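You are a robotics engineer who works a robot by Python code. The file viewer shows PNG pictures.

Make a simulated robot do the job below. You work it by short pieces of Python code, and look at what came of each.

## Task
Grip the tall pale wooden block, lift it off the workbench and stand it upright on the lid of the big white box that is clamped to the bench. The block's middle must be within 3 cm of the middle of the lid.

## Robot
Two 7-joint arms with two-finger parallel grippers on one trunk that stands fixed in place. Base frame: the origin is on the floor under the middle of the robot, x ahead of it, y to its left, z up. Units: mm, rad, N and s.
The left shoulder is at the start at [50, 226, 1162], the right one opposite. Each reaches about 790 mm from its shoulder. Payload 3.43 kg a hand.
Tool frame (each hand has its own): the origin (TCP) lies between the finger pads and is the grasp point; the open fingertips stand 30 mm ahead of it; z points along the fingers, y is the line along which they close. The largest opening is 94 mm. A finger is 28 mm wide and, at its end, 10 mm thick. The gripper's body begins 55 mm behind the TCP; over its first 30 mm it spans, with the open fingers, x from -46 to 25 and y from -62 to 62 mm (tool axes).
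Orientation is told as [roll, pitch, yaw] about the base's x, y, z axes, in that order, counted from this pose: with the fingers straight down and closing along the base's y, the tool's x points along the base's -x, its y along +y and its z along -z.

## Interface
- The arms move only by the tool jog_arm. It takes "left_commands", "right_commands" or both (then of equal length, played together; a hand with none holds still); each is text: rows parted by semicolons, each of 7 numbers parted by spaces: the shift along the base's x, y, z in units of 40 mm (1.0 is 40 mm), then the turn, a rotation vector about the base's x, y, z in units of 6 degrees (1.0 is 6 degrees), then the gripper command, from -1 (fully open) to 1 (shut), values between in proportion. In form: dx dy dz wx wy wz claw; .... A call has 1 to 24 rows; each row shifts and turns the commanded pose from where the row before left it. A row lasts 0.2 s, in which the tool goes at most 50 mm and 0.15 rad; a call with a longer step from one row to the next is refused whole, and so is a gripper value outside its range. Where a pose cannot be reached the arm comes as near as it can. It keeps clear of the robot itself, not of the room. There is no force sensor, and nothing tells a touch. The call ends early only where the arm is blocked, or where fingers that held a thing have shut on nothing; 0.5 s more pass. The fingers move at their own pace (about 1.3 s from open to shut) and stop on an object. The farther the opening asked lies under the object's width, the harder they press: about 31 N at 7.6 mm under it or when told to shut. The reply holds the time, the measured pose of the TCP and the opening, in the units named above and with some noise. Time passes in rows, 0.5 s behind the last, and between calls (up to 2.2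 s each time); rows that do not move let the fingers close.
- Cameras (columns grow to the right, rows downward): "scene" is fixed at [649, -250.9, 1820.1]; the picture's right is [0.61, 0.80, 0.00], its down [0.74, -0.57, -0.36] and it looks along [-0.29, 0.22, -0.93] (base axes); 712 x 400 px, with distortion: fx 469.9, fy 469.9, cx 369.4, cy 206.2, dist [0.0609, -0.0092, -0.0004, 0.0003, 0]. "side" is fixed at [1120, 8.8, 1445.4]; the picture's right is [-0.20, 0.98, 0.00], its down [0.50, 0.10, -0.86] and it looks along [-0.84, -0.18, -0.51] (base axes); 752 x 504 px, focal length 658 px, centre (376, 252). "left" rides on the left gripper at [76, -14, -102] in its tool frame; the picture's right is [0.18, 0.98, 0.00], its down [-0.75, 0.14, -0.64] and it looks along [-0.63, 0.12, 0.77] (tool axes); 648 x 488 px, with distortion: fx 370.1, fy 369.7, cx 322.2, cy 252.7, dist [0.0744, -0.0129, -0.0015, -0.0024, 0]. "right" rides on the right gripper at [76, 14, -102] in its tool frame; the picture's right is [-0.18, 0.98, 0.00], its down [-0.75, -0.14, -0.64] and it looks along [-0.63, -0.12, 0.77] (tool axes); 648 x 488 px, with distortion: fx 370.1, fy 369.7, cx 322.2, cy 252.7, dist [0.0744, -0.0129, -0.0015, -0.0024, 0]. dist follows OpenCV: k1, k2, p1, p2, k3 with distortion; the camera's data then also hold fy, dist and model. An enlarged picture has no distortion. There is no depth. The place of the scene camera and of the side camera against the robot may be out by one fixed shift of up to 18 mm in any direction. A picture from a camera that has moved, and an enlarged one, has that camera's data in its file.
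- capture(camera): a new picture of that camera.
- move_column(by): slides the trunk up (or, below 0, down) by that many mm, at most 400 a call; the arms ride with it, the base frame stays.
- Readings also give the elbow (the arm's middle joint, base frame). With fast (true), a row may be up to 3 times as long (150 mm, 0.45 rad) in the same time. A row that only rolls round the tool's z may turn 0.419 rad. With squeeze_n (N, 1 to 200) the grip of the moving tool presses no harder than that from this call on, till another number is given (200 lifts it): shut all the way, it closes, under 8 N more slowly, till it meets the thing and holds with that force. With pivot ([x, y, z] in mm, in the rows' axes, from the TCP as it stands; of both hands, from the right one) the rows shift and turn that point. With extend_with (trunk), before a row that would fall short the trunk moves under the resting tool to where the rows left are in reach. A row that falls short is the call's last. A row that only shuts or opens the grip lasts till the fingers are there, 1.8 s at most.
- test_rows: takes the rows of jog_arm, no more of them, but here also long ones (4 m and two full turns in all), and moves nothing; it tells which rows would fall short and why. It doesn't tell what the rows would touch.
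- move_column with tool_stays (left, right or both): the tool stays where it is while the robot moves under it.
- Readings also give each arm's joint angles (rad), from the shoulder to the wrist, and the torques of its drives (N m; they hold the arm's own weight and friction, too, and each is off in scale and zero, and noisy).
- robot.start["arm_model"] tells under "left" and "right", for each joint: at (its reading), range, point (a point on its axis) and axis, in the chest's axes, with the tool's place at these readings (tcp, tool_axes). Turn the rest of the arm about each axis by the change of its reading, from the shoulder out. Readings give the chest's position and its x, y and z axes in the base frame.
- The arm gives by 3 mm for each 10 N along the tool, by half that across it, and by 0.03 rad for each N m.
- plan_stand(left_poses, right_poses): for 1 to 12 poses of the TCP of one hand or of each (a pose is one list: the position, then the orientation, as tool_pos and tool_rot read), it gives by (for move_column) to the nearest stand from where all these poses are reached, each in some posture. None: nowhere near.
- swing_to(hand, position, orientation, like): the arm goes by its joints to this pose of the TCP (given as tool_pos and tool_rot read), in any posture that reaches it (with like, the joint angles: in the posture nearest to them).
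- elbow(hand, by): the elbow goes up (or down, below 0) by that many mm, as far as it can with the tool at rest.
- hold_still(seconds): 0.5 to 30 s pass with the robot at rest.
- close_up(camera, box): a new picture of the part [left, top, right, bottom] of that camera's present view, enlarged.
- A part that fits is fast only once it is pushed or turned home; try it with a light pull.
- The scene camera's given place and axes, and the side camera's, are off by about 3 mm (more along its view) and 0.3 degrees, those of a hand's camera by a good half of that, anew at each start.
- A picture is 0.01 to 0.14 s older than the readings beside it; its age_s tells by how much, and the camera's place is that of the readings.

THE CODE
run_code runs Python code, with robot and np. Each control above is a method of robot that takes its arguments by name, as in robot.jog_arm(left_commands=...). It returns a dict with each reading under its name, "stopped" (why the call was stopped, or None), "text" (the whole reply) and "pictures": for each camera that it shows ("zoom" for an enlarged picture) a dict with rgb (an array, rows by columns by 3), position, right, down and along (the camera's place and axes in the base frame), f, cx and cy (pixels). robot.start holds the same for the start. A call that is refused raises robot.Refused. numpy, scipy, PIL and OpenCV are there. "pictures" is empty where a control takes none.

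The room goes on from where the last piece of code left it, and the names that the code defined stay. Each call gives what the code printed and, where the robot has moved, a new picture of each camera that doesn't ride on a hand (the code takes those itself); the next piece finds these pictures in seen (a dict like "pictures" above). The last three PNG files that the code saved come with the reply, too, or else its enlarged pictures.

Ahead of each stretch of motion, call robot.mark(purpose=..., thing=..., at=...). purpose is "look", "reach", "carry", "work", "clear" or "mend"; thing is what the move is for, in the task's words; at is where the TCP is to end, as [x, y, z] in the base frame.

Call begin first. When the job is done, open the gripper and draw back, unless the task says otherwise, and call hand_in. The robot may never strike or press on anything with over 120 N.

Request:
begin()

```text
The code runs in /workdir/runs/start0.
clock: 0.0
left_tool_pos: [278.4, 53.6, 1251.4]
left_tool_rot: [-0.002, 0.001, -0.001]
left_grip_width: 93.7
left_joint angles: [2.051, 0.354, -1.096, 1.817, -0.913, 2.011, -1.412]
left_joint torques: [10.21, 0.21, 4.57, -2.88, 0.03, 0.07, -0.01]
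left_elbow: [302.0, 312.7, 1304.5]
right_tool_pos: [400.7, -368.1, 1146.3]
right_tool_rot: [0.0, 0.0, 0.0]
right_grip_width: 94.0
right_joint angles: [-0.368, 2.136, 0.564, 1.733, 2.108, -1.606, 0.435]
right_joint torques: [6.03, 5.99, 7.69, -1.95, 0.09, 0.0, 0.0]
right_elbow: [128.3, -476.7, 1315.3]
trunk travel left (down, up): [-190.0, 77.0]
chest position: [0.9, -0.3, 1162.2]
chest axes: [[1.0, 0.0, 0.0], [0.0, 1.0, 0.0], [0.0, 0.0, 1.0]]
at 0 s; pictures: scene, side
```

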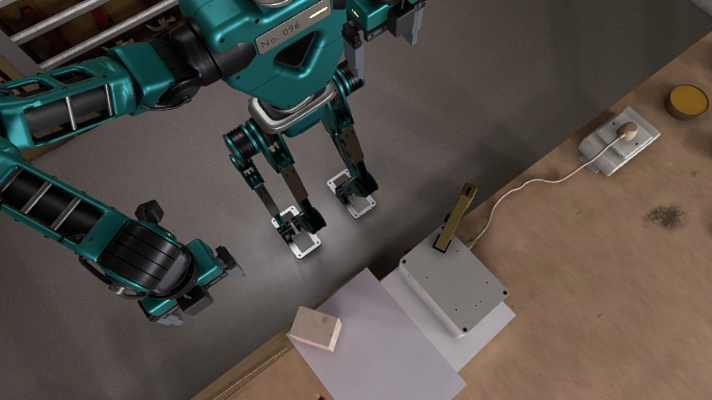

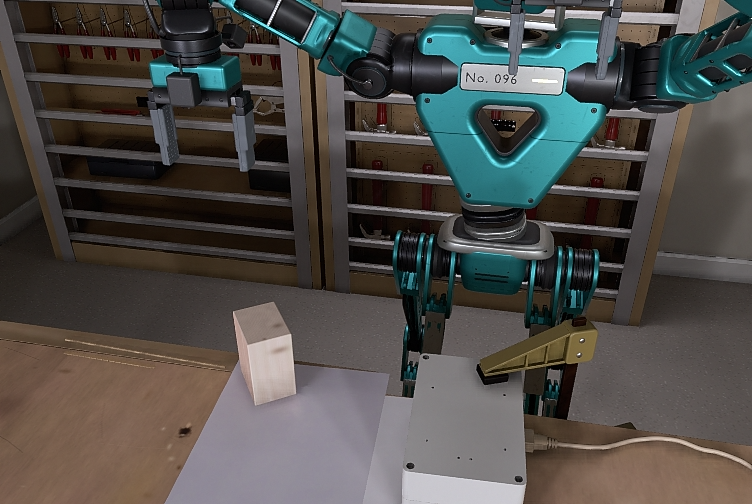

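```python
import numpy as np
print(robot.start.keys())
for k,p in robot.start['pictures'].items():
    print(k,{a:b for a,b in p.items() if a!='rgb'})
print(robot.start['arm_model'])
z1=robot.close_up(camera='scene',box=[265,285,365,365])['pictures']['zoom']
z2=robot.close_up(camera='side',box=[200,290,340,420])['pictures']['zoom']
for z in (z1,z2): print(z['rgb'].shape,{a:b for a,b in z.items() if a!='rgb'})
```

```text
dict_keys(['stopped', 'text', 'clock', 'left_tool_pos', 'left_tool_rot', 'left_grip_width', 'left_joint angles', 'left_joint torques', 'left_elbow', 'right_tool_pos', 'right_tool_rot', 'right_grip_width', 'right_joint angles', 'right_joint torques', 'right_elbow', 'trunk travel left (down, up)', 'chest position', 'chest axes', 'pictures', 'arm_model'])
scene {'position': array([ 649. , -250.9, 1820.1]), 'right': array([0.6059, 0.7956, 0.    ]), 'down': array([ 0.7421, -0.5651, -0.3605]), 'along': array([-0.2868,  0.2184, -0.9328]), 'f': 469.9, 'cx': 369.4, 'cy': 206.2, 'fy': 469.9, 'dist': array([ 0.0609, -0.0092, -0.0004,  0.0003,  0.    ]), 'model': 'radial', 'age_s': 0.112}
right {'position': array([ 324.8, -354. , 1250. ]), 'right': array([1.849e-01, 9.828e-01, 7.000e-04]), 'down': array([ 0.7537, -0.1423,  0.6416]), 'along': array([ 0.6306, -0.1181, -0.767 ]), 'f': 370.1, 'cx': 322.2, 'cy': 252.7, 'fy': 369.7, 'dist': array([ 0.0744, -0.0129, -0.0015, -0.0024,  0.    ]), 'model': 'radial', 'age_s': 0.099}
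left {'position': array([ 201.5,   41. , 1353.1]), 'right': array([-1.837e-01,  9.830e-01, -9.000e-04]), 'down': array([0.7535, 0.1414, 0.6421]), 'along': array([ 0.6313,  0.1174, -0.7667]), 'f': 370.1, 'cx': 322.2, 'cy': 252.7, 'fy': 369.7, 'dist': array([ 0.0744, -0.0129, -0.0015, -0.0024,  0.    ]), 'model': 'radial', 'age_s': 0.12}
side {'position': array([1120. ,    8.8, 1445.4]), 'right': array([-0.204,  0.979,  0.   ]), 'down': array([ 0.5017,  0.1046, -0.8587]), 'along': array([-0.8407, -0.1752, -0.5124]), 'f': 657.9, 'cx': 376.0, 'cy': 252.0, 'age_s': 0.102}
{'left': {'at': [2.05059, 0.35448, -1.09572, 1.81759, -0.91246, 2.00992, -1.41197], 'range': [[-1.15192, 2.96706], [-0.40143, 2.56563], [-2.56563, 2.56563], [0.03491, 2.51327], [-2.86234, 2.86234], [-2.00713, 2.00713], [-3.00197, 3.00197]], 'point': [[50.0, 161.2, 0.0], [50.0, 225.6, 0.0], [125.8, 257.3, 39.5], [304.0, 314.4, 142.5], [307.0, 233.0, 193.6], [278.6, 54.4, 278.8], [278.6, 54.3, 223.8]], 'axis': [[0.0, -1.0, 0.0], [-0.4616, 0.0, 0.8871], [-0.8319, -0.3471, -0.4329], [0.5513, -0.429, -0.7155], [0.1425, 0.8935, -0.426], [0.9875, -0.1574, 0.0002], [0.0, 0.0009, 1.0]], 'slides': [False, False, False, False, False, False, False], 'tcp': [278.6, 54.2, 88.8], 'tool_axes': [[-1.0, -0.0008, 0.0], [-0.0008, 1.0, -0.0009], [0.0, -0.0009, -1.0]]}, 'right': {'at': [-0.36792, 2.13681, 0.56409, 1.73311, 2.10906, -1.60518, 0.43406], 'range': [[-1.15192, 2.96706], [-0.40143, 2.56563], [-2.56563, 2.56563], [0.03491, 2.51327], [-2.86234, 2.86234], [-2.00713, 2.00713], [-3.00197, 3.00197]], 'point': [[50.0, -161.2, 0.0], [50.0, -225.6, 0.0], [67.6, -302.5, 45.6], [127.6, -476.3, 154.3], [219.9, -452.6, 167.9], [401.2, -368.8, 174.8], [401.2, -368.8, 119.8]], 'axis': [[0.0, -1.0, 0.0], [-0.9331, 0.0, 0.3597], [0.1929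, -0.8441, 0.5004], [-0.2422, 0.4532, 0.8579], [0.9072, 0.4193, 0.0346], [0.4196, -0.9077, 0.0004], [0.0004, -0.0003, -1.0]], 'slides': [False, False, False, False, False, False, False], 'tcp': [401.3, -368.8, -15.2], 'tool_axes': [[-1.0, 0.0012, -0.0004], [0.0012, 1.0, -0.0003], [0.0004, -0.0003, -1.0]]}}
(398, 712, 3) {'position': array([ 649. , -250.9, 1820.1]), 'right': array([0.6059, 0.7956, 0.    ]), 'down': array([ 0.7421, -0.5651, -0.3605]), 'along': array([-0.2868,  0.2184, -0.9328]), 'f': 2355.0, 'cx': 627.3, 'cy': -393.2, 'age_s': 0.112}
(504, 752, 3) {'position': array([1120. ,    8.8, 1445.4]), 'right': array([-0.204,  0.979,  0.   ]), 'down': array([ 0.5017,  0.1046, -0.8587]), 'along': array([-0.8407, -0.1752, -0.5124]), 'f': 2550.7, 'cx': 787.0, 'cy': -147.3, 'age_s': 0.102}
at 0 s; pictures: 002_zoom.png, 003_zoom.png
```

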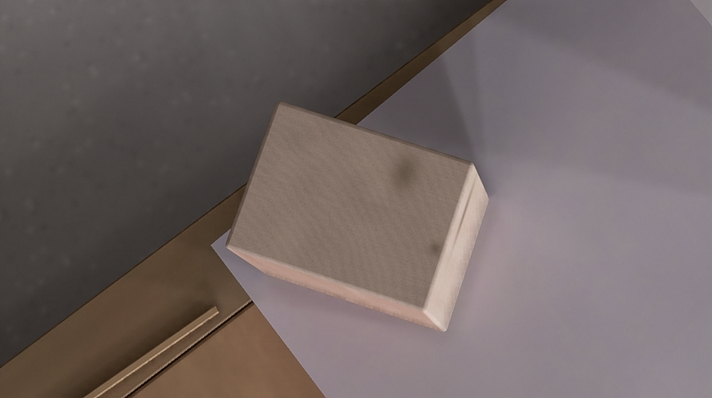

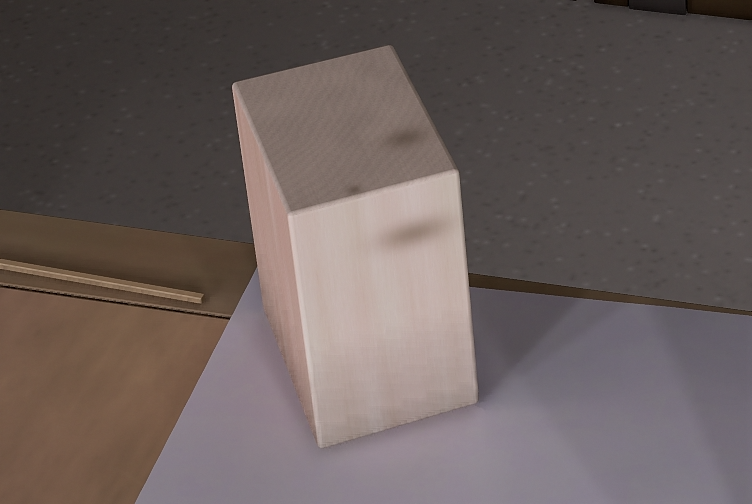

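```python
z3=robot.close_up(camera='scene',box=[380,175,530,350])['pictures']['zoom']
z4=robot.close_up(camera='side',box=[380,305,620,504])['pictures']['zoom']
for z in (z3,z4): print(z['rgb'].shape,{a:b for a,b in z.items() if a!='rgb'})
from PIL import Image
Image.fromarray(z3['rgb']).resize((1424,796),Image.LANCZOS).save('a.png')
Image.fromarray(z4['rgb']).resize((1504,1008),Image.LANCZOS).save('b.png')
Image.fromarray(np.hstack([robot.start['pictures']['left']['rgb'],robot.start['pictures']['right']['rgb']])).save('c.png')
```

```text
(398, 712, 3) {'position': array([ 649. , -250.9, 1820.1]), 'right': array([0.6059, 0.7956, 0.    ]), 'down': array([ 0.7421, -0.5651, -0.3605]), 'along': array([-0.2868,  0.2184, -0.9328]), 'f': 1072.3, 'cx': 162.0, 'cy': 71.1, 'age_s': 0.112}
(504, 752, 3) {'position': array([1120. ,    8.8, 1445.4]), 'right': array([-0.204,  0.979,  0.   ]), 'down': array([ 0.5017,  0.1046, -0.8587]), 'along': array([-0.8407, -0.1752, -0.5124]), 'f': 1666.3, 'cx': 61.9, 'cy': -134.2, 'age_s': 0.102}
at 0 s; pictures: a.png, b.png, c.png
```

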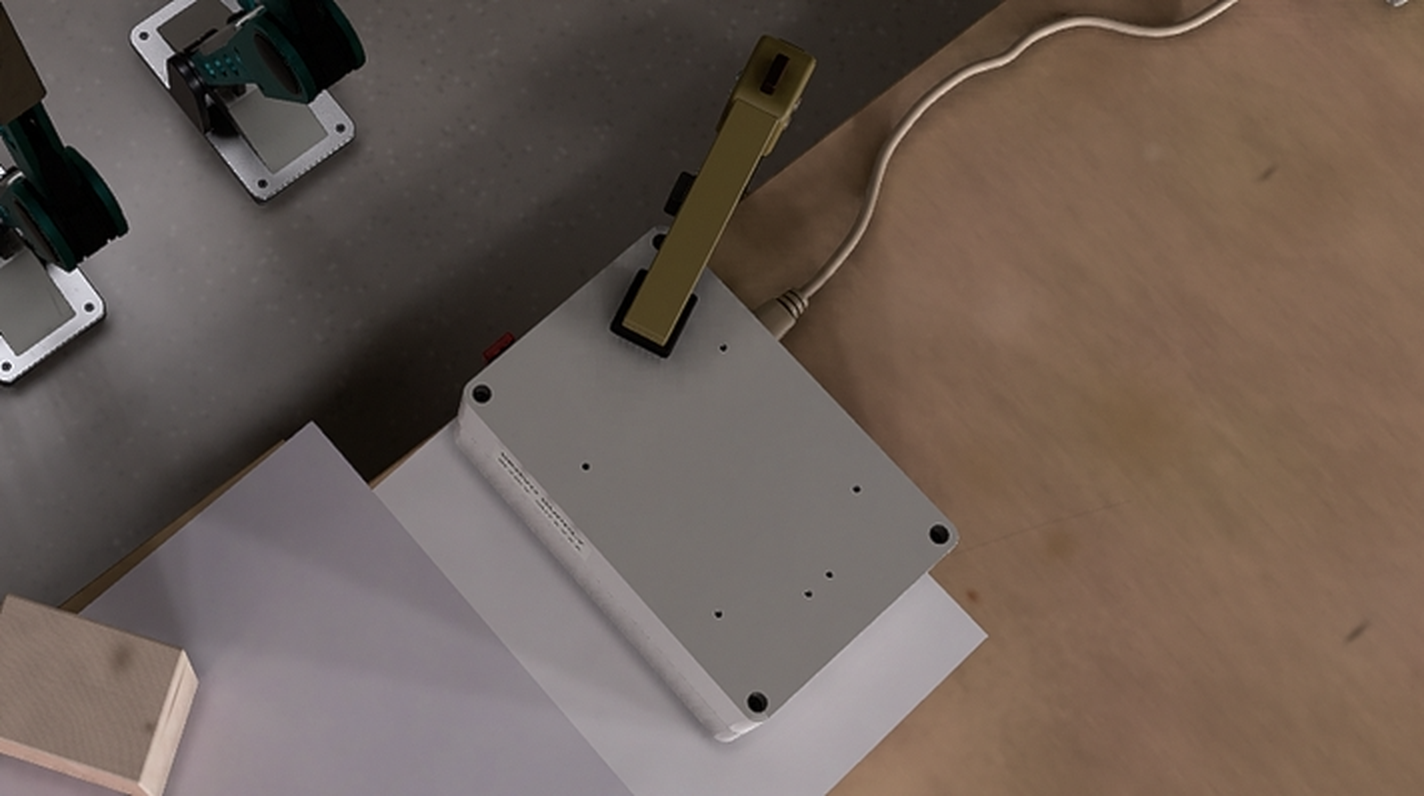

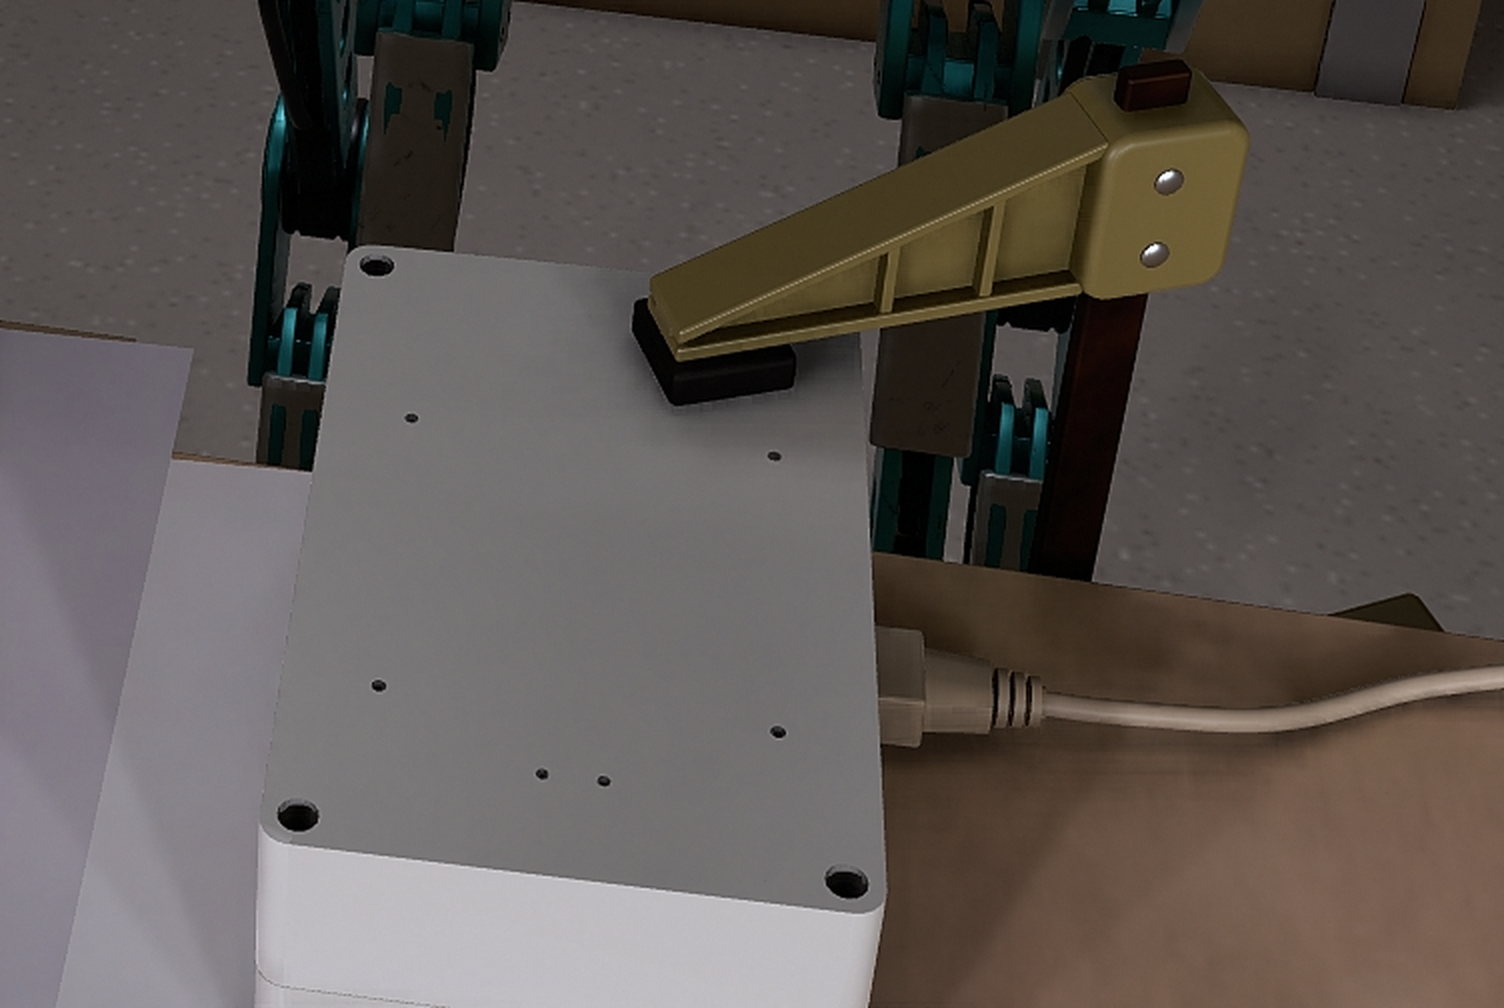

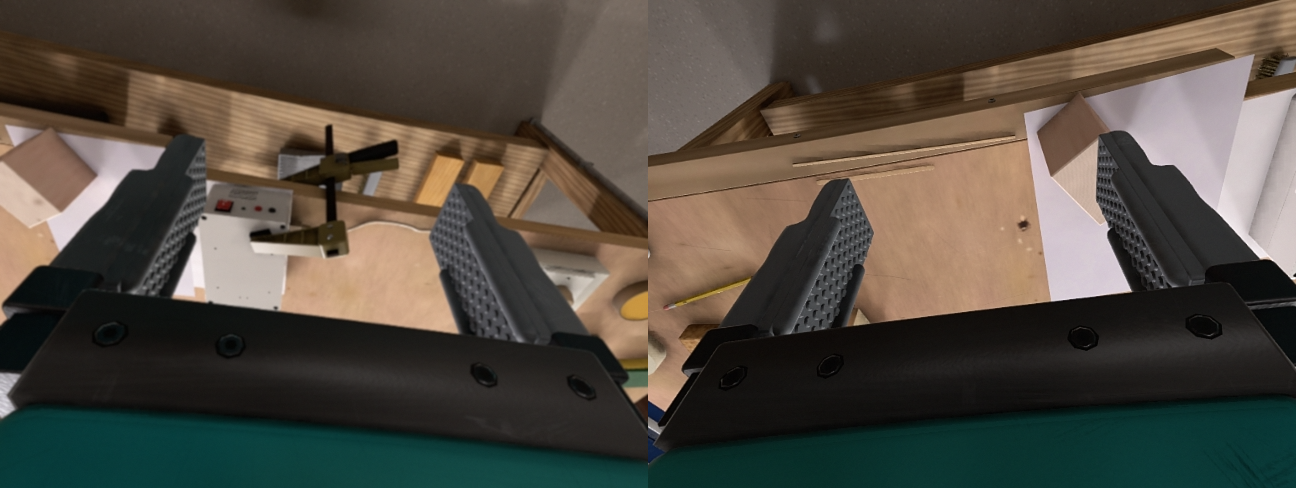

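```python
import cv2
def ray(p,uv):
    u,v=uv
    if 'dist' in p:
        K=np.array([[p['f'],0,p['cx']],[0,p.get('fy',p['f']),p['cy']],[0,0,1]])
        x,y=cv2.undistortPoints(np.array([[[u,v]]],float),K,np.array(p['dist']))[0,0]
    else:
        x,y=(u-p['cx'])/p['f'],(v-p['cy'])/p['f']
    d=np.array(p['along'])+x*np.array(p['right'])+y*np.array(p['down'])
    return np.array(p['position'],float),d/np.linalg.norm(d)
def tri(*obs):
    A=np.zeros((3,3));b=np.zeros(3);R=[]
    for p,uv in obs:
        o,d=ray(p,uv);M=np.eye(3)-np.outer(d,d);A+=M;b+=M@o;R.append((o,M))
    X=np.linalg.solve(A,b)
    return X,[round(float(np.linalg.norm(M@(X-o))),1) for o,M in R]
def proj(p,X):
    X=np.array(X,float)-p['position']
    c=np.array([X@p['right'],X@p['down'],X@p['along']])
    x,y=c[:2]/c[2]
    if 'dist' in p:
        K=np.array([[p['f'],0,p['cx']],[0,p.get('fy',p['f']),p['cy']],[0,0,1]])
        return cv2.projectPoints(c[None],np.zeros(3),np.zeros(3),K,np.array(p['dist']))[0][0,0]
    return np.array([p['cx']+p['f']*x,p['cy']+p['f']*y])
def onz(p,uv,z):
    o,d=ray(p,uv);return o+d*(z-o[2])/d[2]
np.set_printoptions(precision=1,suppress=True)
blk={}
for n,a,b in [('A',(280,102),(390,45)),('B',(474,163),(458,171)),('C',(424,310),(289,213)),('D',(227,247),(233,84)),('Cb',(446,332),(321,448)),('Bb',(489,197),(478,403))]:
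    X,r=tri((z1,a),(z2,b));blk[n]=X;print(n,X,r)
for a,b in ['AB','BC','CD','DA']: print(a,b,np.linalg.norm(blk[a]-blk[b]),np.degrees(np.arctan2(*(blk[b]-blk[a])[[1,0]])))
h=lambda a:((a[0]-.5)/2,(a[1]-.5)/2)
lid={}
for n,a,b in [('s1',(481,394),(376,265)),('s2',(757,702),(298,815)),('s3',(939,534),(846,881)),('h1',(586,466),(411,418)),('h2',(723,348),(774,456)),('h3',(718,614),(379,685)),('h4',(856,489),(778,732)),('pad',(665,358),(675,405)),('clamptop',(775,72),(1155,70))]:
    X,r=tri((z3,h(a)),(z4,h(b)));lid[n]=X;print(n,X,r)
print('mid',(lid['s1']+lid['s3'])/2)
z5=robot.close_up(camera='right',box=[360,70,520,240])['pictures']['zoom']
z6=robot.close_up(camera='left',box=[170,160,370,320])['pictures']['zoom']
z7=robot.close_up(camera='left',box=[0,110,150,240])['pictures']['zoom']
```

```text
A [ 459.  -265.8  950.5] [0.5, 0.5]
B [ 519.8 -222.1  950.5] [0.6, 0.6]
C [ 550.5 -266.2  950.7] [0.7, 0.7]
D [ 489.8 -309.7  949.7] [0.8, 0.8]
Cb [ 551.4 -265.5  854.3] [1.1, 1.1]
Bb [ 519.8 -221.9  853.5] [0.7, 0.7]
A B 74.85444533056432 35.71016213172377
B C 53.76861387402736 -55.1568462269484
C D 74.64368053680309 -144.39435262836557
D A 53.63481625493317 125.07405349345568
s1 [507.  -58.7 931.7] [0.7, 0.7]
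s2 [673.8 -50.2 932.1] [0.5, 0.5]
s3 [668.6  54.6 932.6] [0.4, 0.4]
h1 [557.9 -43.3 932.1] [0.5, 0.5]
h2 [554.1  36.3 932.3] [0.7, 0.7]
h3 [637.8 -39.5 932.3] [0.7, 0.7]
h4 [633.8  40.3 932.3] [0.7, 0.7]
pad [542.4  13.8 932.6] [0.9, 0.9]
clamptop [484.6 110.9 998.3] [1.0, 1.0]
mid [587.8  -2.  932.1]
at 0 s; pictures: 006_zoom.png, 007_zoom.png, 008_zoom.png
```

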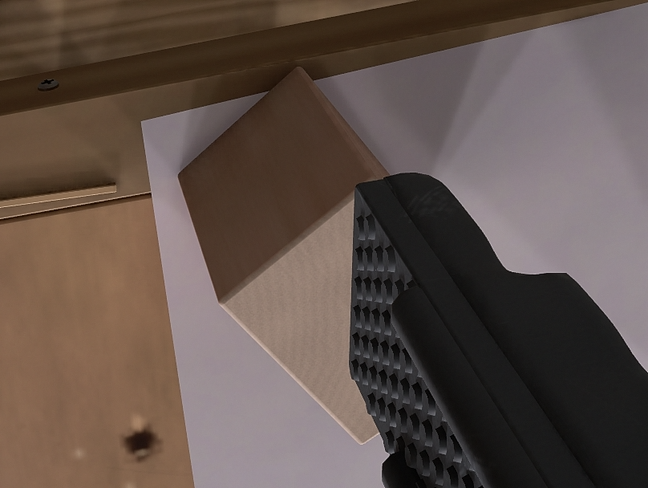

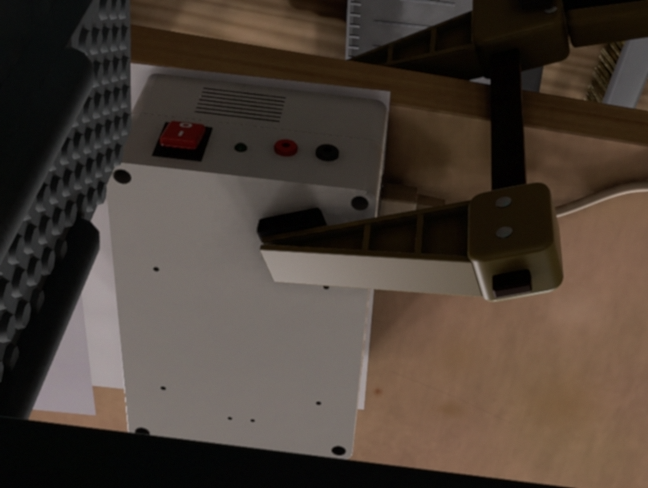

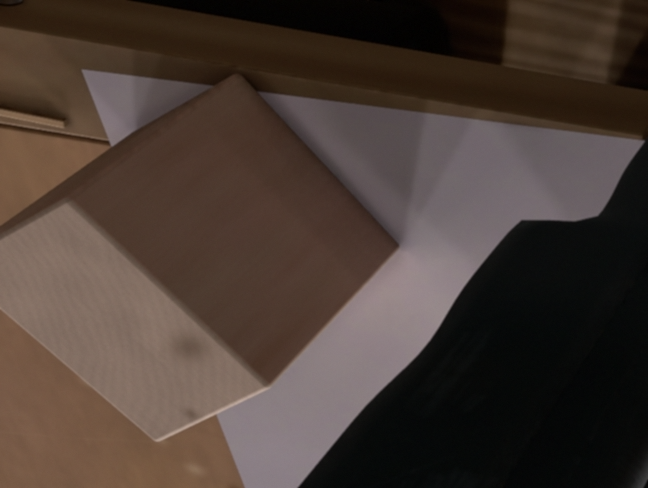

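```python
from scipy.optimize import least_squares
blk['Ab']=blk['A']-[0,0,96.7]; blk['Db']=blk['D']-[0,0,96.2]
obs=[(z5,blk['D'],(220,302)),(z5,blk['C'],(362,444)),(z5,blk['Db'],(178,175)),(z5,blk['Ab'],(299,65)),
(z7,blk['A'],(71,201)),(z7,blk['B'],(270,387)),(z7,blk['C'],(157,441)),(z7,blk['Ab'],(238,72)),(z7,blk['Bb'],(399,244)),
(z6,lid['s1'],(122,176)),(z6,lid['s3'],(338,450)),(z6,lid['h1'],(156,269)),(z6,lid['h3'],(163,388)),(z6,lid['h4'],(318,403))]
def res(s):
    out=[]
    for p,X,uv in obs:
        o,d=ray(p,uv);v=X+s-o;out.append(v-d*(v@d))
    return np.concatenate(out)
r=least_squares(res,np.zeros(3));S=r.x;print(S);print(res(S).reshape(-1,3))
print(tri((z5,(362,444)),(z7,(157,441))),blk['C']+S)
print(tri((z5,(299,65)),(z7,(238,72))),blk['Ab']+S)
print('s4',onz(z6,(359,203),932.2+S[2])-S)
for uv in [(665,358),(610,327),(640,270),(697,297)]:
    print(onz(z3,h(uv),940))
for uv in [(675,405),(793,387),(633,335)]:
    print(onz(z4,h(uv),932.3))
```

```text
[ 2.5 -3.7  9.1]
[[ 0.1  0.3  0.1]
 [ 0.1  0.3  0.1]
 [ 0.3 -0.4  0.1]
 [ 0.9 -0.3  0.2]
 [-0.4 -0.8  0.4]
 [-0.1 -0.2 -0. ]
 [-0.3 -0.7  0.3]
 [ 0.6  0.2  0.2]
 [ 0.4  0.6 -0.1]
 [-0.5 -0.3 -0.3]
 [-0.   0.7 -0. ]
 [-0.3  0.1 -0.3]
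 [-0.2  0.1 -0.2]
 [-0.4  0.5 -0.4]]
(array([ 553.8, -269.8,  958.7]), [0.1, 0.1]) [ 553.  -269.9  959.8]
(array([ 460.5, -269.2,  863.3]), [0.1, 0.1]) [ 461.5 -269.5  862.9]
s4 [502.7  45.9 932.2]
[543.6  10.7 940. ]
[519.    0.9 940. ]
[507.3  27.6 940. ]
[531.3  39.1 940. ]
[541.6  14.6 932.3]
[530.1  40.3 932.3]
[519.8   3.5 932.3]
at 0 s; pictures: none, as the robot has not moved
```

```python
from scipy.spatial.transform import Rotation as Rot, Slerp
top=np.mean([blk[k] for k in 'ABCD'],0)+S
lidc=(lid['s1']+lid['s3'])/2+S
H=96.6; yaw=np.radians(35.5)
print(top,lidc)
def rows_from(p0,r0,poses):
    out=[];p=np.array(p0,float);R=Rot.from_euler('xyz',r0)
    for q,Q,g in poses:
        d=(np.array(q)-p)/40;w=np.degrees((Q*R.inv()).as_rotvec())/6
        out.append(' '.join('%.4f'%v for v in [*d,*w,g]));p=np.array(q,float);R=Q
    return '; '.join(out)
st=robot.start
for tilt in (0,15):
    Q=Rot.from_euler('xyz',[0,-np.radians(tilt),yaw]);a=Q.apply([0,0,-1])
    G=top-[0,0,27];P=lidc+[2,-2,H-27]
    poses=[(G-a*85,Q,-1),(G,Q,-1),(G+[0,0,125],Q,1),(P+[0,0,45],Q,1),(P,Q,1),(P-a*110,Q,-1)]
    t=robot.test_rows(right_commands=rows_from(st['right_tool_pos'],st['right_tool_rot'],poses))
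    print(tilt,t['text'],'wrist dist',np.linalg.norm(P+[0,0,45]-190*a-[50,-226,1162]))
```

```text
[ 507.3 -269.6  959.4] [590.3  -5.7 941.2]
0 right hand would fall short: row 4, 5, 6 (row 4: joint 1, 2 at its end (1 is at the shoulder); short by 199.0 mm and 0.0 rad; the last pose is in reach with the trunk moved by 50.0 mm; with extend_with the robot looks for a place from which the rows are in reach) wrist dist 590.5540417192219
15 right hand would fall short: row 4, 5, 6 (row 4: joint 1, 2 at its end (1 is at the shoulder); short by 143.0 mm and 0.0 rad; another posture of the arm reaches the last pose; with extend_with the robot looks for a place from which the rows are in reach) wrist dist 542.43995971314
at 0 s; pictures: scene, side
```

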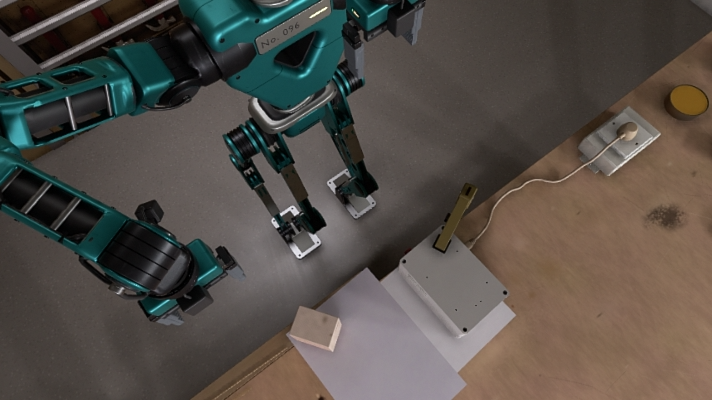

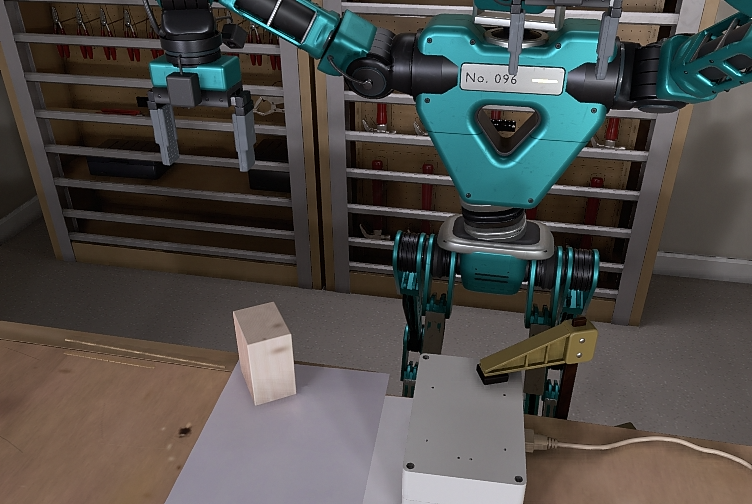

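```python
M=robot.start['arm_model']['right'];chest=np.array([0,0,1162.])
rng=np.array(M['range']);q0=np.array(M['at'])
def fk(q,full=False):
    R=np.eye(3);t=np.zeros(3);pts=[]
    for i in range(7):
        p=np.array(M['point'][i]);ax=np.array(M['axis'][i]);ax=ax/np.linalg.norm(ax)
        pts.append(R@p+t+chest)
        Ri=Rot.from_rotvec(ax*(q[i]-M['at'][i])).as_matrix()
        t=t+R@(p-Ri@p);R=R@Ri
    X=R@np.array(M['tcp'])+t+chest;A=R@np.array(M['tool_axes']).T
    return (X,A,pts) if full else (X,A)
R0=np.diag([-1.,1,-1])
def ik(P,Q,qi,w=0.5):
    T=Q.as_matrix()@R0
    def f(q):
        X,A=fk(q);return np.r_[X-P,300*Rot.from_matrix(A@T.T).as_rotvec(),w*(q-qi)]
    r=least_squares(f,np.clip(qi,rng[:,0]+.021,rng[:,1]-.021),bounds=(rng[:,0]+.02,rng[:,1]-.02),max_nfev=80)
    return r.x,np.linalg.norm(r.fun[:6])
np.set_printoptions(precision=2,suppress=True,linewidth=160)
rs=np.random.RandomState(0)
Q=Rot.from_euler('xyz',[0,-np.radians(15),yaw]);a=Q.apply([0,0,-1])
for name,X in (('pre',G-a*85),('place',P)):
    sols=[]
    for k in range(30):
        q,e=ik(X,Q,rs.uniform(rng[:,0],rng[:,1]))
        if e<1: sols.append(q)
    print(name)
    for q in sorted(sols,key=lambda q:np.linalg.norm(q-q0)):
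        print(q,'d %.2f'%np.linalg.norm(q-q0),'elbow',fk(q,True)[2][3].round(),'margin %.2f'%min((q-rng[:,0]).min(),(rng[:,1]-q).min()))
```

```text
pre
[-1.01  2.14  0.95  1.77  1.83 -1.12  0.04] d 1.02 elbow [ 207. -472. 1247.] margin 0.14
[-1.13  2.11  1.12  1.77  1.76 -1.2   0.06] d 1.15 elbow [ 208. -478. 1226.] margin 0.02
[ 0.9   0.79 -0.49  1.77  1.16 -1.91 -0.02] d 2.39 elbow [ 234. -435. 1039.] margin 0.10
[ 0.95  0.85 -0.58  1.77  1.23 -1.84  0.01] d 2.40 elbow [ 230. -446. 1055.] margin 0.17
[ 0.96  0.85 -0.59  1.77  1.23 -1.84  0.01] d 2.40 elbow [ 230. -447. 1055.] margin 0.17
[ 0.85  0.71 -0.38  1.77  1.08 -1.99 -0.06] d 2.42 elbow [ 239. -418. 1021.] margin 0.02
[ 1.21  1.   -0.98  1.77  1.42 -1.62  0.06] d 2.60 elbow [ 220. -473. 1110.] margin 0.38
[ 1.26  1.02 -1.04  1.77  1.44 -1.59  0.07] d 2.66 elbow [ 218. -476. 1118.] margin 0.42
[ 1.62  1.07 -1.52  1.77  1.59 -1.4   0.08] d 3.14 elbow [ 212. -483. 1171.] margin 0.61
[ 2.31 -0.38  2.45  1.77  1.21  1.02  1.48] d 5.08 elbow [ 273. -124. 1343.] margin 0.02
[ 2.36 -0.31  2.55  1.77  1.11  0.93  1.53] d 5.10 elbow [ 268. -143. 1358.] margin 0.02
[ 2.31 -0.38  2.45  1.77 -1.93 -1.02 -1.66] d 6.17 elbow [ 273. -124. 1343.] margin 0.02
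place
[ 1.22 -0.05 -0.69  1.05  0.69 -1.79  0.07] d 3.39 elbow [ 339. -199. 1071.] margin 0.21
[ 1.42  0.11 -1.15  1.05  1.17 -1.58  0.23] d 3.41 elbow [ 352. -240. 1124.] margin 0.43
[ 1.63  0.15 -1.56  1.05  1.54 -1.36  0.28] d 3.65 elbow [ 353. -253. 1181.] margin 0.56
[ 1.73  0.15 -1.75  1.05  1.72 -1.26  0.27] d 3.81 elbow [ 350. -250. 1207.] margin 0.55
[ 1.08 -0.38 -0.06  1.05 -0.06 -1.91 -0.29] d 3.82 elbow [ 308. -111. 1048.] margin 0.02
[ 1.08 -0.38 -0.06  1.05 -0.06 -1.91 -0.29] d 3.82 elbow [ 308. -111. 1048.] margin 0.02
[ 1.77  0.14 -1.82  1.05  1.78 -1.22  0.27] d 3.87 elbow [ 349. -248. 1216.] margin 0.54
[ 2.07 -0.07 -2.51  1.05  2.57 -0.91  0.02] d 4.65 elbow [ 323. -192. 1293.] margin 0.06
[ 1.86  0.11 -2.    1.05 -1.18  1.13 -2.91] d 6.75 elbow [ 344. -240. 1240.] margin 0.10
[ 1.77  0.14 -1.84  1.05 -1.34  1.22 -2.88] d 6.76 elbow [ 348. -248. 1218.] margin 0.13
[ 1.97  0.04 -2.24  1.05 -0.92  1.02 -2.98] d 6.77 elbow [ 335. -222. 1268.] margin 0.02
[ 1.31  0.04 -0.91  1.05 -2.21  1.7  -2.98] d 7.15 elbow [ 347. -222. 1094.] margin 0.02
[ 1.3   0.04 -0.89  1.05 -2.22  1.7  -2.98] d 7.16 elbow [ 346. -221. 1093.] margin 0.02
[ 1.3   0.04 -0.89  1.05 -2.22  1.7  -2.98] d 7.16 elbow [ 346. -221. 1093.] margin 0.02
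at 0 s; pictures: none, as the robot has not moved
```

```python
for back in (85,110):
  for qi in ([0.95,0.85,-0.58,1.77,1.23,-1.84,0.01],[1.21,1.,-0.98,1.77,1.42,-1.62,0.06]):
    q,e=ik(G-a*back,Q,np.array(qi));print(back,q,e)
    for s in np.linspace(0,1,11):
        X,A,pts=fk(q0+(q-q0)*s,True);print('  ',X.round(),A[:,2],'elbow',pts[3].round())
    qq=q
    for X in [G,G+[0,0,125],(G+[0,0,125]+P+[0,0,45])/2,P+[0,0,45],P,P-110*a]:
        qq,e=ik(X,Q,qq);print('   ->',qq,round(e,1),fk(qq,True)[2][3].round())
```

```text
85 [ 0.95  0.85 -0.58  1.77  1.23 -1.84  0.01] 1.2541073324624134e-05
   [ 401. -369. 1147.] [ 0. -0. -1.] elbow [ 128. -476. 1316.]
   [ 388. -415. 1139.] [ 0.04  0.01 -1.  ] elbow [  99. -497. 1290.]
   [ 376. -448. 1122.] [ 0.07  0.04 -1.  ] elbow [  79. -513. 1258.]
   [ 369. -469. 1098.] [ 0.09  0.07 -0.99] elbow [  68. -524. 1221.]
   [ 369. -475. 1070.] [ 0.1   0.11 -0.99] elbow [  67. -529. 1182.]
   [ 378. -468. 1042.] [ 0.11  0.14 -0.98] elbow [  76. -528. 1145.]
   [ 394. -449. 1019.] [ 0.12  0.17 -0.98] elbow [  95. -522. 1111.]
   [ 416. -418. 1003.] [ 0.13  0.19 -0.97] elbow [ 122. -511. 1083.]
   [ 441. -379.  997.] [ 0.14  0.2  -0.97] elbow [ 155. -494. 1064.]
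   [ 466. -333. 1000.] [ 0.17  0.18 -0.97] elbow [ 192. -472. 1054.]
   [ 489. -282. 1015.] [ 0.21  0.15 -0.97] elbow [ 230. -446. 1054.]
   -> [ 0.83  0.8  -0.66  1.69  1.1  -1.66 -0.04] 0.0 [ 223. -435. 1024.]
   -> [ 1.11  0.76 -0.61  1.67  1.23 -1.93  0.01] 0.0 [ 261. -427. 1074.]
   -> [ 1.24  0.41 -0.77  1.47  1.08 -1.9   0.16] 0.0 [ 324. -334. 1084.]
   -> [ 1.4   0.03 -0.89  1.01  0.98 -1.76  0.16] 0.0 [ 352. -218. 1122.]
   -> [ 1.31  0.05 -0.92  1.05  0.95 -1.69  0.17] 0.0 [ 347. -224. 1096.]
   -> [ 1.47  0.07 -0.84  1.12  1.04 -1.9   0.22] 0.0 [ 354. -232. 1146.]
85 [ 1.21  1.01 -0.98  1.77  1.42 -1.62  0.06] 4.314275148533237e-06
   [ 401. -369. 1147.] [ 0. -0. -1.] elbow [ 128. -476. 1316.]
   [ 388. -415. 1140.] [ 0.05  0.02 -1.  ] elbow [  97. -495. 1295.]
   [ 377. -448. 1123.] [ 0.08  0.05 -1.  ] elbow [  75. -510. 1267.]
   [ 370. -467. 1098.] [ 0.11  0.09 -0.99] elbow [  62. -521. 1234.]
   [ 371. -472. 1070.] [ 0.12  0.14 -0.98] elbow [  61. -528. 1199.]
   [ 381. -462. 1043.] [ 0.13  0.18 -0.97] elbow [  69. -529. 1166.]
   [ 398. -441. 1021.] [ 0.14  0.21 -0.97] elbow [  88. -527. 1138.]
   [ 420. -409. 1006.] [ 0.14  0.23 -0.96] elbow [ 115. -519. 1116.]
   [ 445. -370. 1000.] [ 0.15  0.23 -0.96] elbow [ 148. -508. 1104.]
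   [ 468. -327. 1003.] [ 0.17  0.2  -0.96] elbow [ 184. -492. 1102.]
   [ 489. -282. 1015.] [ 0.21  0.15 -0.97] elbow [ 219. -473. 1110.]
   -> [ 1.08  0.94 -1.05  1.69  1.29 -1.45  0.04] 0.0 [ 224. -461. 1080.]
   -> [ 1.33  0.91 -0.97  1.67  1.43 -1.72  0.07] 0.0 [ 246. -455. 1125.]
   -> [ 1.42  0.53 -1.08  1.47  1.32 -1.71  0.24] 0.0 [ 320. -363. 1130.]
   -> [ 1.52  0.1  -1.16  1.01  1.24 -1.63  0.23] 0.0 [ 354. -237. 1154.]
   -> [ 1.44  0.12 -1.19  1.05  1.2  -1.56  0.24] 0.0 [ 352. -242. 1129.]
   -> [ 1.6   0.16 -1.1   1.12  1.3  -1.76  0.28] 0.0 [ 352. -255. 1180.]
110 [ 1.    0.85 -0.56  1.78  1.26 -1.9   0.02] 9.898130952088275e-05
   [ 401. -369. 1147.] [ 0. -0. -1.] elbow [ 128. -476. 1316.]
   [ 387. -414. 1141.] [ 0.04  0.01 -1.  ] elbow [  99. -497. 1291.]
   [ 375. -447. 1126.] [ 0.07  0.04 -1.  ] elbow [  78. -513. 1259.]
   [ 367. -467. 1104.] [ 0.09  0.07 -0.99] elbow [  67. -524. 1222.]
   [ 367. -473. 1078.] [ 0.1   0.11 -0.99] elbow [  66. -529. 1184.]
   [ 375. -466. 1053.] [ 0.11  0.15 -0.98] elbow [  76. -529. 1146.]
   [ 391. -447. 1033.] [ 0.12  0.18 -0.98] elbow [  96. -523. 1113.]
   [ 413. -417. 1019.] [ 0.13  0.2  -0.97] elbow [ 124. -511. 1087.]
   [ 437. -379. 1016.] [ 0.14  0.2  -0.97] elbow [ 158. -495. 1069.]
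   [ 462. -335. 1022.] [ 0.17  0.19 -0.97] elbow [ 195. -473. 1061.]
   [ 484. -286. 1039.] [ 0.21  0.15 -0.97] elbow [ 234. -448. 1064.]
   -> [ 0.83  0.8  -0.66  1.69  1.1  -1.66 -0.04] 0.0 [ 223. -435. 1025.]
   -> [ 1.11  0.76 -0.61  1.67  1.23 -1.93  0.01] 0.0 [ 261. -427. 1075.]
   -> [ 1.24  0.41 -0.77  1.47  1.08 -1.9   0.16] 0.0 [ 324. -334. 1084.]
   -> [ 1.4   0.03 -0.9   1.01  0.99 -1.75  0.17] 0.0 [ 352. -219. 1123.]
   -> [ 1.32  0.05 -0.93  1.05  0.96 -1.69  0.17] 0.0 [ 347. -224. 1097.]
   -> [ 1.48  0.07 -0.85  1.12  1.05 -1.9   0.22] 0.0 [ 354. -233. 1147.]
110 [ 1.26  1.01 -0.96  1.78  1.45 -1.68  0.07] 8.820333623519433e-05
   [ 401. -369. 1147.] [ 0. -0. -1.] elbow [ 128. -476. 1316.]
   [ 387. -414. 1142.] [ 0.05  0.02 -1.  ] elbow [  97. -495. 1296.]
   [ 375. -446. 1127.] [ 0.08  0.05 -1.  ] elbow [  74. -510. 1268.]
   [ 368. -465. 1105.] [ 0.11  0.1  -0.99] elbow [  61. -521. 1235.]
   [ 369. -469. 1079.] [ 0.12  0.14 -0.98] elbow [  60. -527. 1201.]
   [ 378. -460. 1055.] [ 0.14  0.19 -0.97] elbow [  69. -529. 1168.]
   [ 395. -439. 1035.] [ 0.14  0.22 -0.96] elbow [  88. -527. 1140.]
   [ 417. -408. 1023.] [ 0.15  0.24 -0.96] elbow [ 115. -520. 1120.]
   [ 441. -371. 1020.] [ 0.15  0.23 -0.96] elbow [ 148. -509. 1109.]
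   [ 464. -329. 1025.] [ 0.17  0.21 -0.96] elbow [ 184. -494. 1108.]
   [ 484. -286. 1039.] [ 0.21  0.15 -0.97] elbow [ 219. -475. 1119.]
   -> [ 1.08  0.94 -1.05  1.69  1.29 -1.45  0.04] 0.0 [ 224. -461. 1080.]
   -> [ 1.33  0.91 -0.97  1.67  1.43 -1.72  0.07] 0.0 [ 246. -455. 1125.]
   -> [ 1.42  0.53 -1.08  1.47  1.32 -1.71  0.24] 0.0 [ 320. -363. 1130.]
   -> [ 1.52  0.1  -1.16  1.01  1.24 -1.63  0.23] 0.0 [ 354. -237. 1154.]
   -> [ 1.44  0.12 -1.19  1.05  1.2  -1.56  0.24] 0.0 [ 352. -243. 1129.]
   -> [ 1.6   0.16 -1.1   1.12  1.3  -1.76  0.28] 0.0 [ 352. -256. 1180.]
at 0 s; pictures: none, as the robot has not moved
```

```python
pre=G-a*110
qpre,e=ik(pre,Q,np.array([1.26,1.01,-0.96,1.78,1.45,-1.68,0.07]))
robot.mark(purpose='reach',thing='tall pale wooden block',at=[float(v) for v in G])
r=robot.swing_to(hand='right',position=[float(v) for v in pre],orientation=[0.0,float(-np.radians(15)),float(yaw)],like=[float(v) for v in qpre])
print(r['text'])
c=robot.capture(camera='right');pic=c['pictures']['right']
im=cv2.resize(pic['rgb'],None,fx=2,fy=2,interpolation=cv2.INTER_CUBIC)
for k,X in blk.items():
    u=proj(pic,X+S);print(k,u);cv2.circle(im,tuple(int(round(v*2+.5)) for v in u),3,(0,255,0),-1)
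Image.fromarray(im).save('a.png')
poses=[(G,Q,-1),(G+[0,0,125],Q,1),(P+[0,0,45],Q,1),(P,Q,1),(P-a*110,Q,-1)]
print(robot.test_rows(right_commands=rows_from(r['right_tool_pos'],r['right_tool_rot'],poses))['text'])
```

```text
clock: 3.6
left_tool_pos: [278.4, 53.6, 1251.3]
left_tool_rot: [0.0, 0.001, -0.001]
left_grip_width: 93.7
left_joint angles: [2.049, 0.354, -1.096, 1.819, -0.913, 2.009, -1.412]
left_joint torques: [10.34, 0.53, 4.73, -2.83, 0.05, 0.06, -0.02]
left_elbow: [303.6, 315.8, 1307.1]
right_tool_pos: [484.1, -286.2, 1038.2]
right_tool_rot: [-0.001, -0.259, 0.619]
right_grip_width: 94.0
right_joint angles: [1.232, 1.005, -0.929, 1.775, 1.436, -1.691, 0.066]
right_joint torques: [7.8, 1.78, 8.72, 1.07, 0.15, 0.35, 0.0]
right_elbow: [219.1, -473.8, 1115.6]
trunk travel left (down, up): [-190.0, 77.0]
chest position: [0.9, -0.3, 1162.6]
chest axes: [[1.0, 0.0, 0.0], [0.0, 1.0, 0.0], [0.0, 0.0, 1.0]]
A [373.05  66.4 ]
B [381.41 188.93]
C [294.02 202.48]
D [253.42  88.47]
Cb [293.89 109.66]
Bb [364.2   94.94]
Ab [352.84 -27.26]
Db [261.88  -6.94]
every row is in reach
at 4 s; pictures: scene, side, a.png
```

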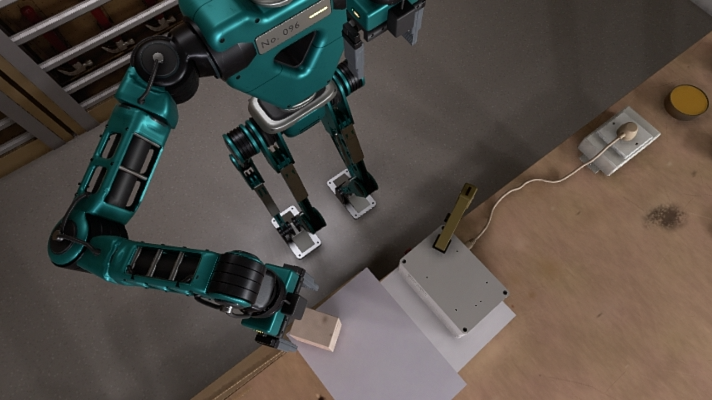

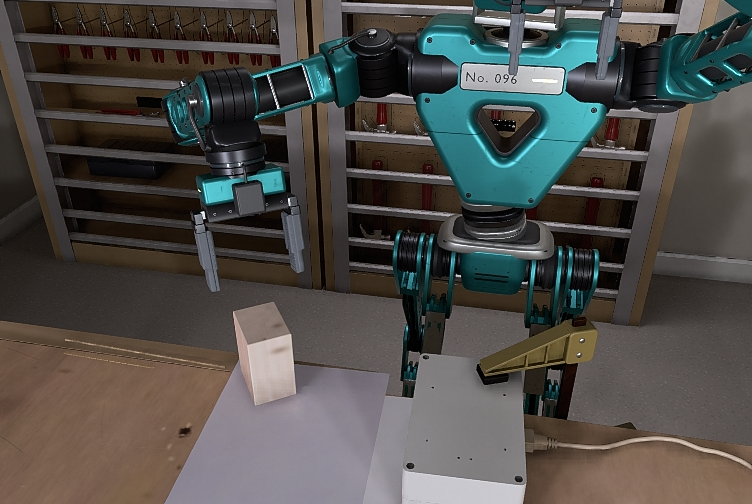

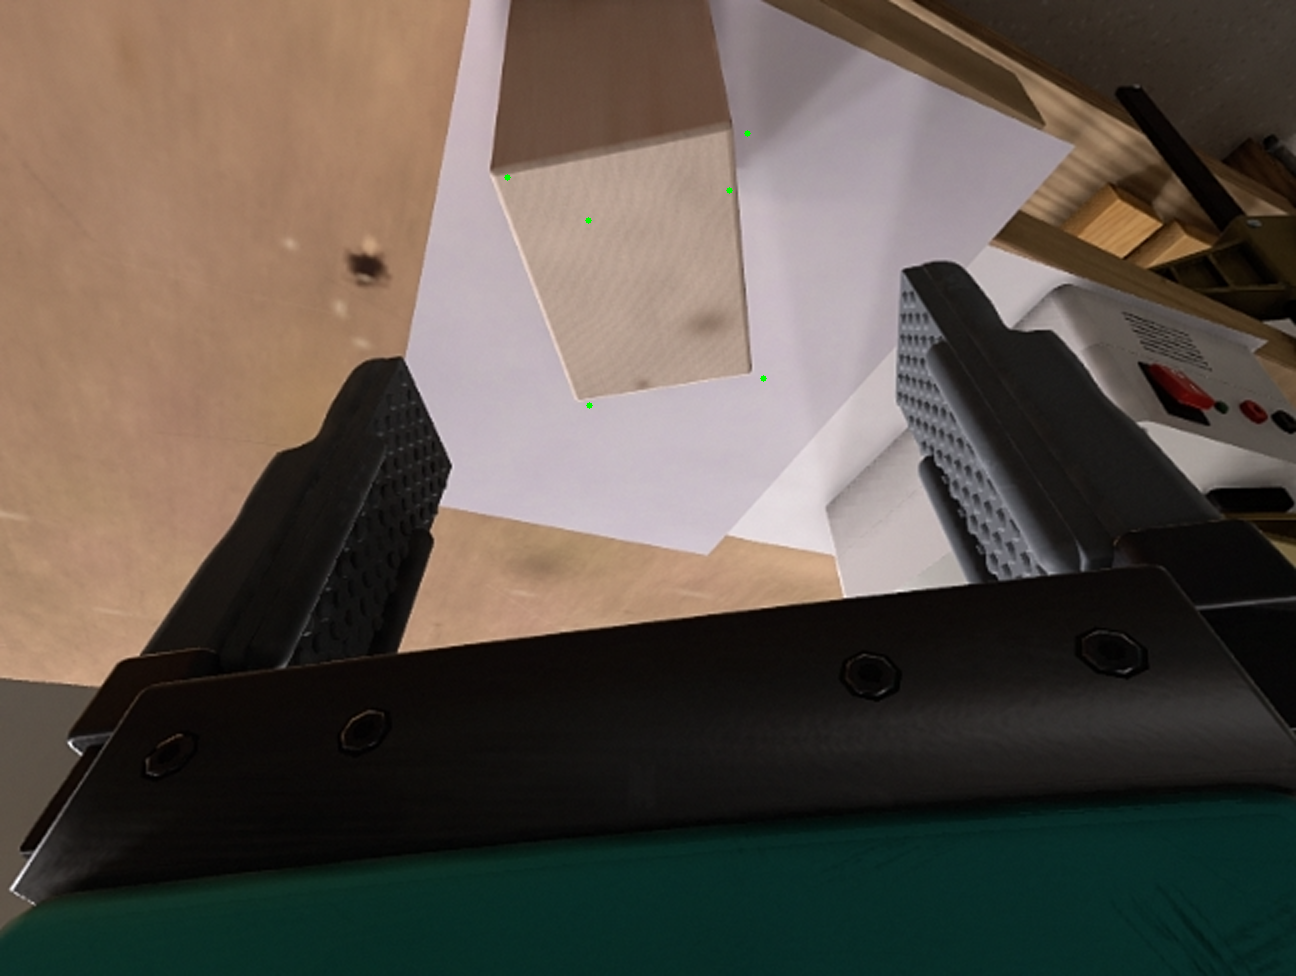

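```python
pts=[onz(pic,h(uv),959.4) for uv in [(731,123),(751,372),(579,400),(491,172)]]
print(np.array(pts),np.mean(pts,0),top)
for i in range(4):
    d=pts[(i+1)%4]-pts[i];print(np.linalg.norm(d),np.degrees(np.arctan2(d[1],d[0])))
print(c['text'])
def tool(r):
    return np.array(r['right_tool_pos']),Rot.from_euler('xyz',r['right_tool_rot']).as_matrix()@R0
X,A=tool(r)
for uv in [(403,359),(451,466),(902,269),(897,402)]:
    o,d=ray(pic,h(uv));o=A.T@(o-X);d=A.T@d;print(o,o+d*(30-o[2])/d[2])
for k in range(3):
    p=robot.capture(camera='right')['pictures']['right']
    print(p['position'],p['along']*100,np.mean([onz(p,h(uv),959.4) for uv in [(731,123),(751,372),(579,400),(491,172)]],0))
Image.fromarray(cv2.resize(p['rgb'],None,fx=2,fy=2,interpolation=cv2.INTER_CUBIC)).save('a.png')
```

```text
[[ 461.03 -273.61  959.4 ]
 [ 521.58 -230.5   959.4 ]
 [ 552.29 -273.3   959.4 ]
 [ 492.2  -317.04  959.4 ]] [ 506.77 -273.61  959.4 ] [ 507.27 -269.62  959.45]
74.3285020713342 35.45346585798327
52.67996572187002 -54.336850688048905
74.32630827958185 -143.95100863356512
53.452508263194765 125.66677380997245
taken
[  75.16   13.26 -102.48] [ 11.66 -47.44  30.  ]
[  75.16   13.26 -102.48] [-15.29 -47.52  30.  ]
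[  75.16   13.26 -102.48] [12.43 49.18 30.  ]
[  75.16   13.26 -102.48] [-16.32  49.44  30.  ]
[ 395.8 -332.7 1118. ] [ 72.71  37.18 -57.7 ] [ 506.77 -273.61  959.4 ]
[ 395.8 -332.7 1118. ] [ 72.71  37.18 -57.7 ] [ 506.77 -273.61  959.4 ]
[ 395.8 -332.7 1118. ] [ 72.71  37.18 -57.7 ] [ 506.77 -273.61  959.4 ]
at 4 s; pictures: a.png
```

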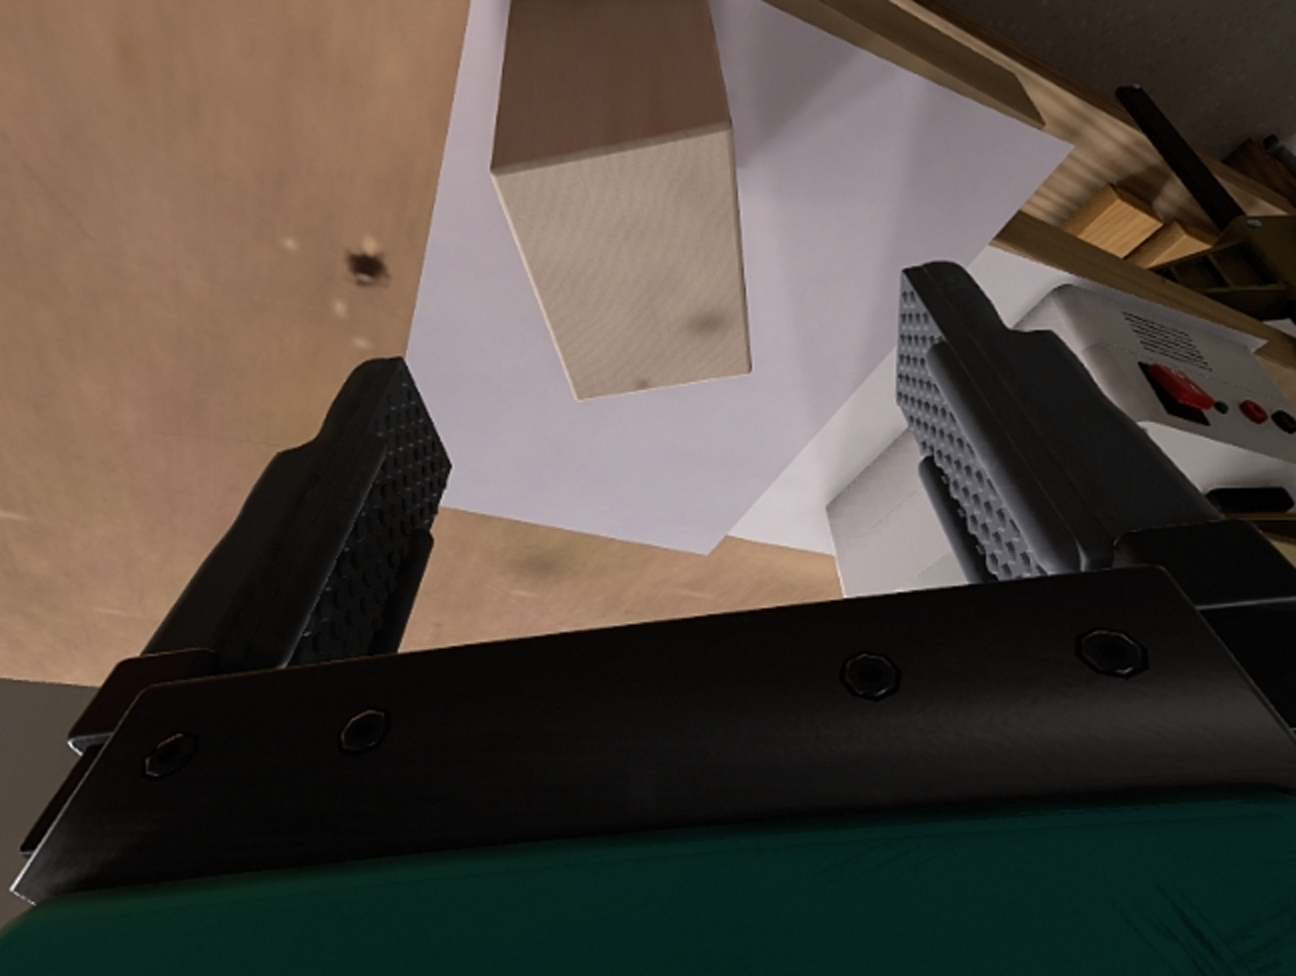

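```python
G=np.array([507.0,-273.6,932.4])
def ease(n): 
    return (1-np.cos(np.pi*np.arange(1,n+1)/n))/2
p0=np.array(r['right_tool_pos'])
poses=[(p0+(G-p0)*s,Q,-1) for s in ease(7)]+[(G,Q,1)]
robot.mark(purpose='reach',thing='tall pale wooden block',at=[float(v) for v in G])
r=robot.jog_arm(right_commands=rows_from(p0,[0,-np.radians(15),yaw],poses))
print(r['text']);rg=r
pg=robot.capture(camera='right')['pictures']['right'];Image.fromarray(pg['rgb']).save('a.png')
zg=robot.close_up(camera='side',box=[200,290,340,420])['pictures']['zoom'];Image.fromarray(zg['rgb']).save('b.png')
```

```text
clock: 6.6
left_tool_pos: [278.4, 53.6, 1251.4]
left_tool_rot: [-0.002, 0.001, -0.001]
left_grip_width: 93.7
left_joint angles: [2.049, 0.354, -1.096, 1.819, -0.913, 2.009, -1.412]
left_joint torques: [10.25, 0.17, 4.5, -2.93, 0.05, 0.07, 0.0]
left_elbow: [303.1, 309.1, 1306.7]
right_tool_pos: [506.3, -274.1, 933.6]
right_tool_rot: [-0.001, -0.261, 0.619]
right_grip_width: 59.2
right_joint angles: [1.047, 0.942, -1.004, 1.695, 1.279, -1.468, 0.023]
right_joint torques: [8.57, 2.18, 8.73, 1.66, 0.12, 0.23, 0.01]
right_elbow: [221.1, -463.0, 1074.8]
right joints allow a turn about the tool's z of: [3.316, -2.967]
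trunk travel left (down, up): [-190.0, 77.0]
chest position: [0.9, -0.3, 1162.6]
chest axes: [[1.0, 0.0, 0.0], [0.0, 1.0, 0.0], [0.0, 0.0, 1.0]]
at 7 s; pictures: scene, side, a.png, b.png
```

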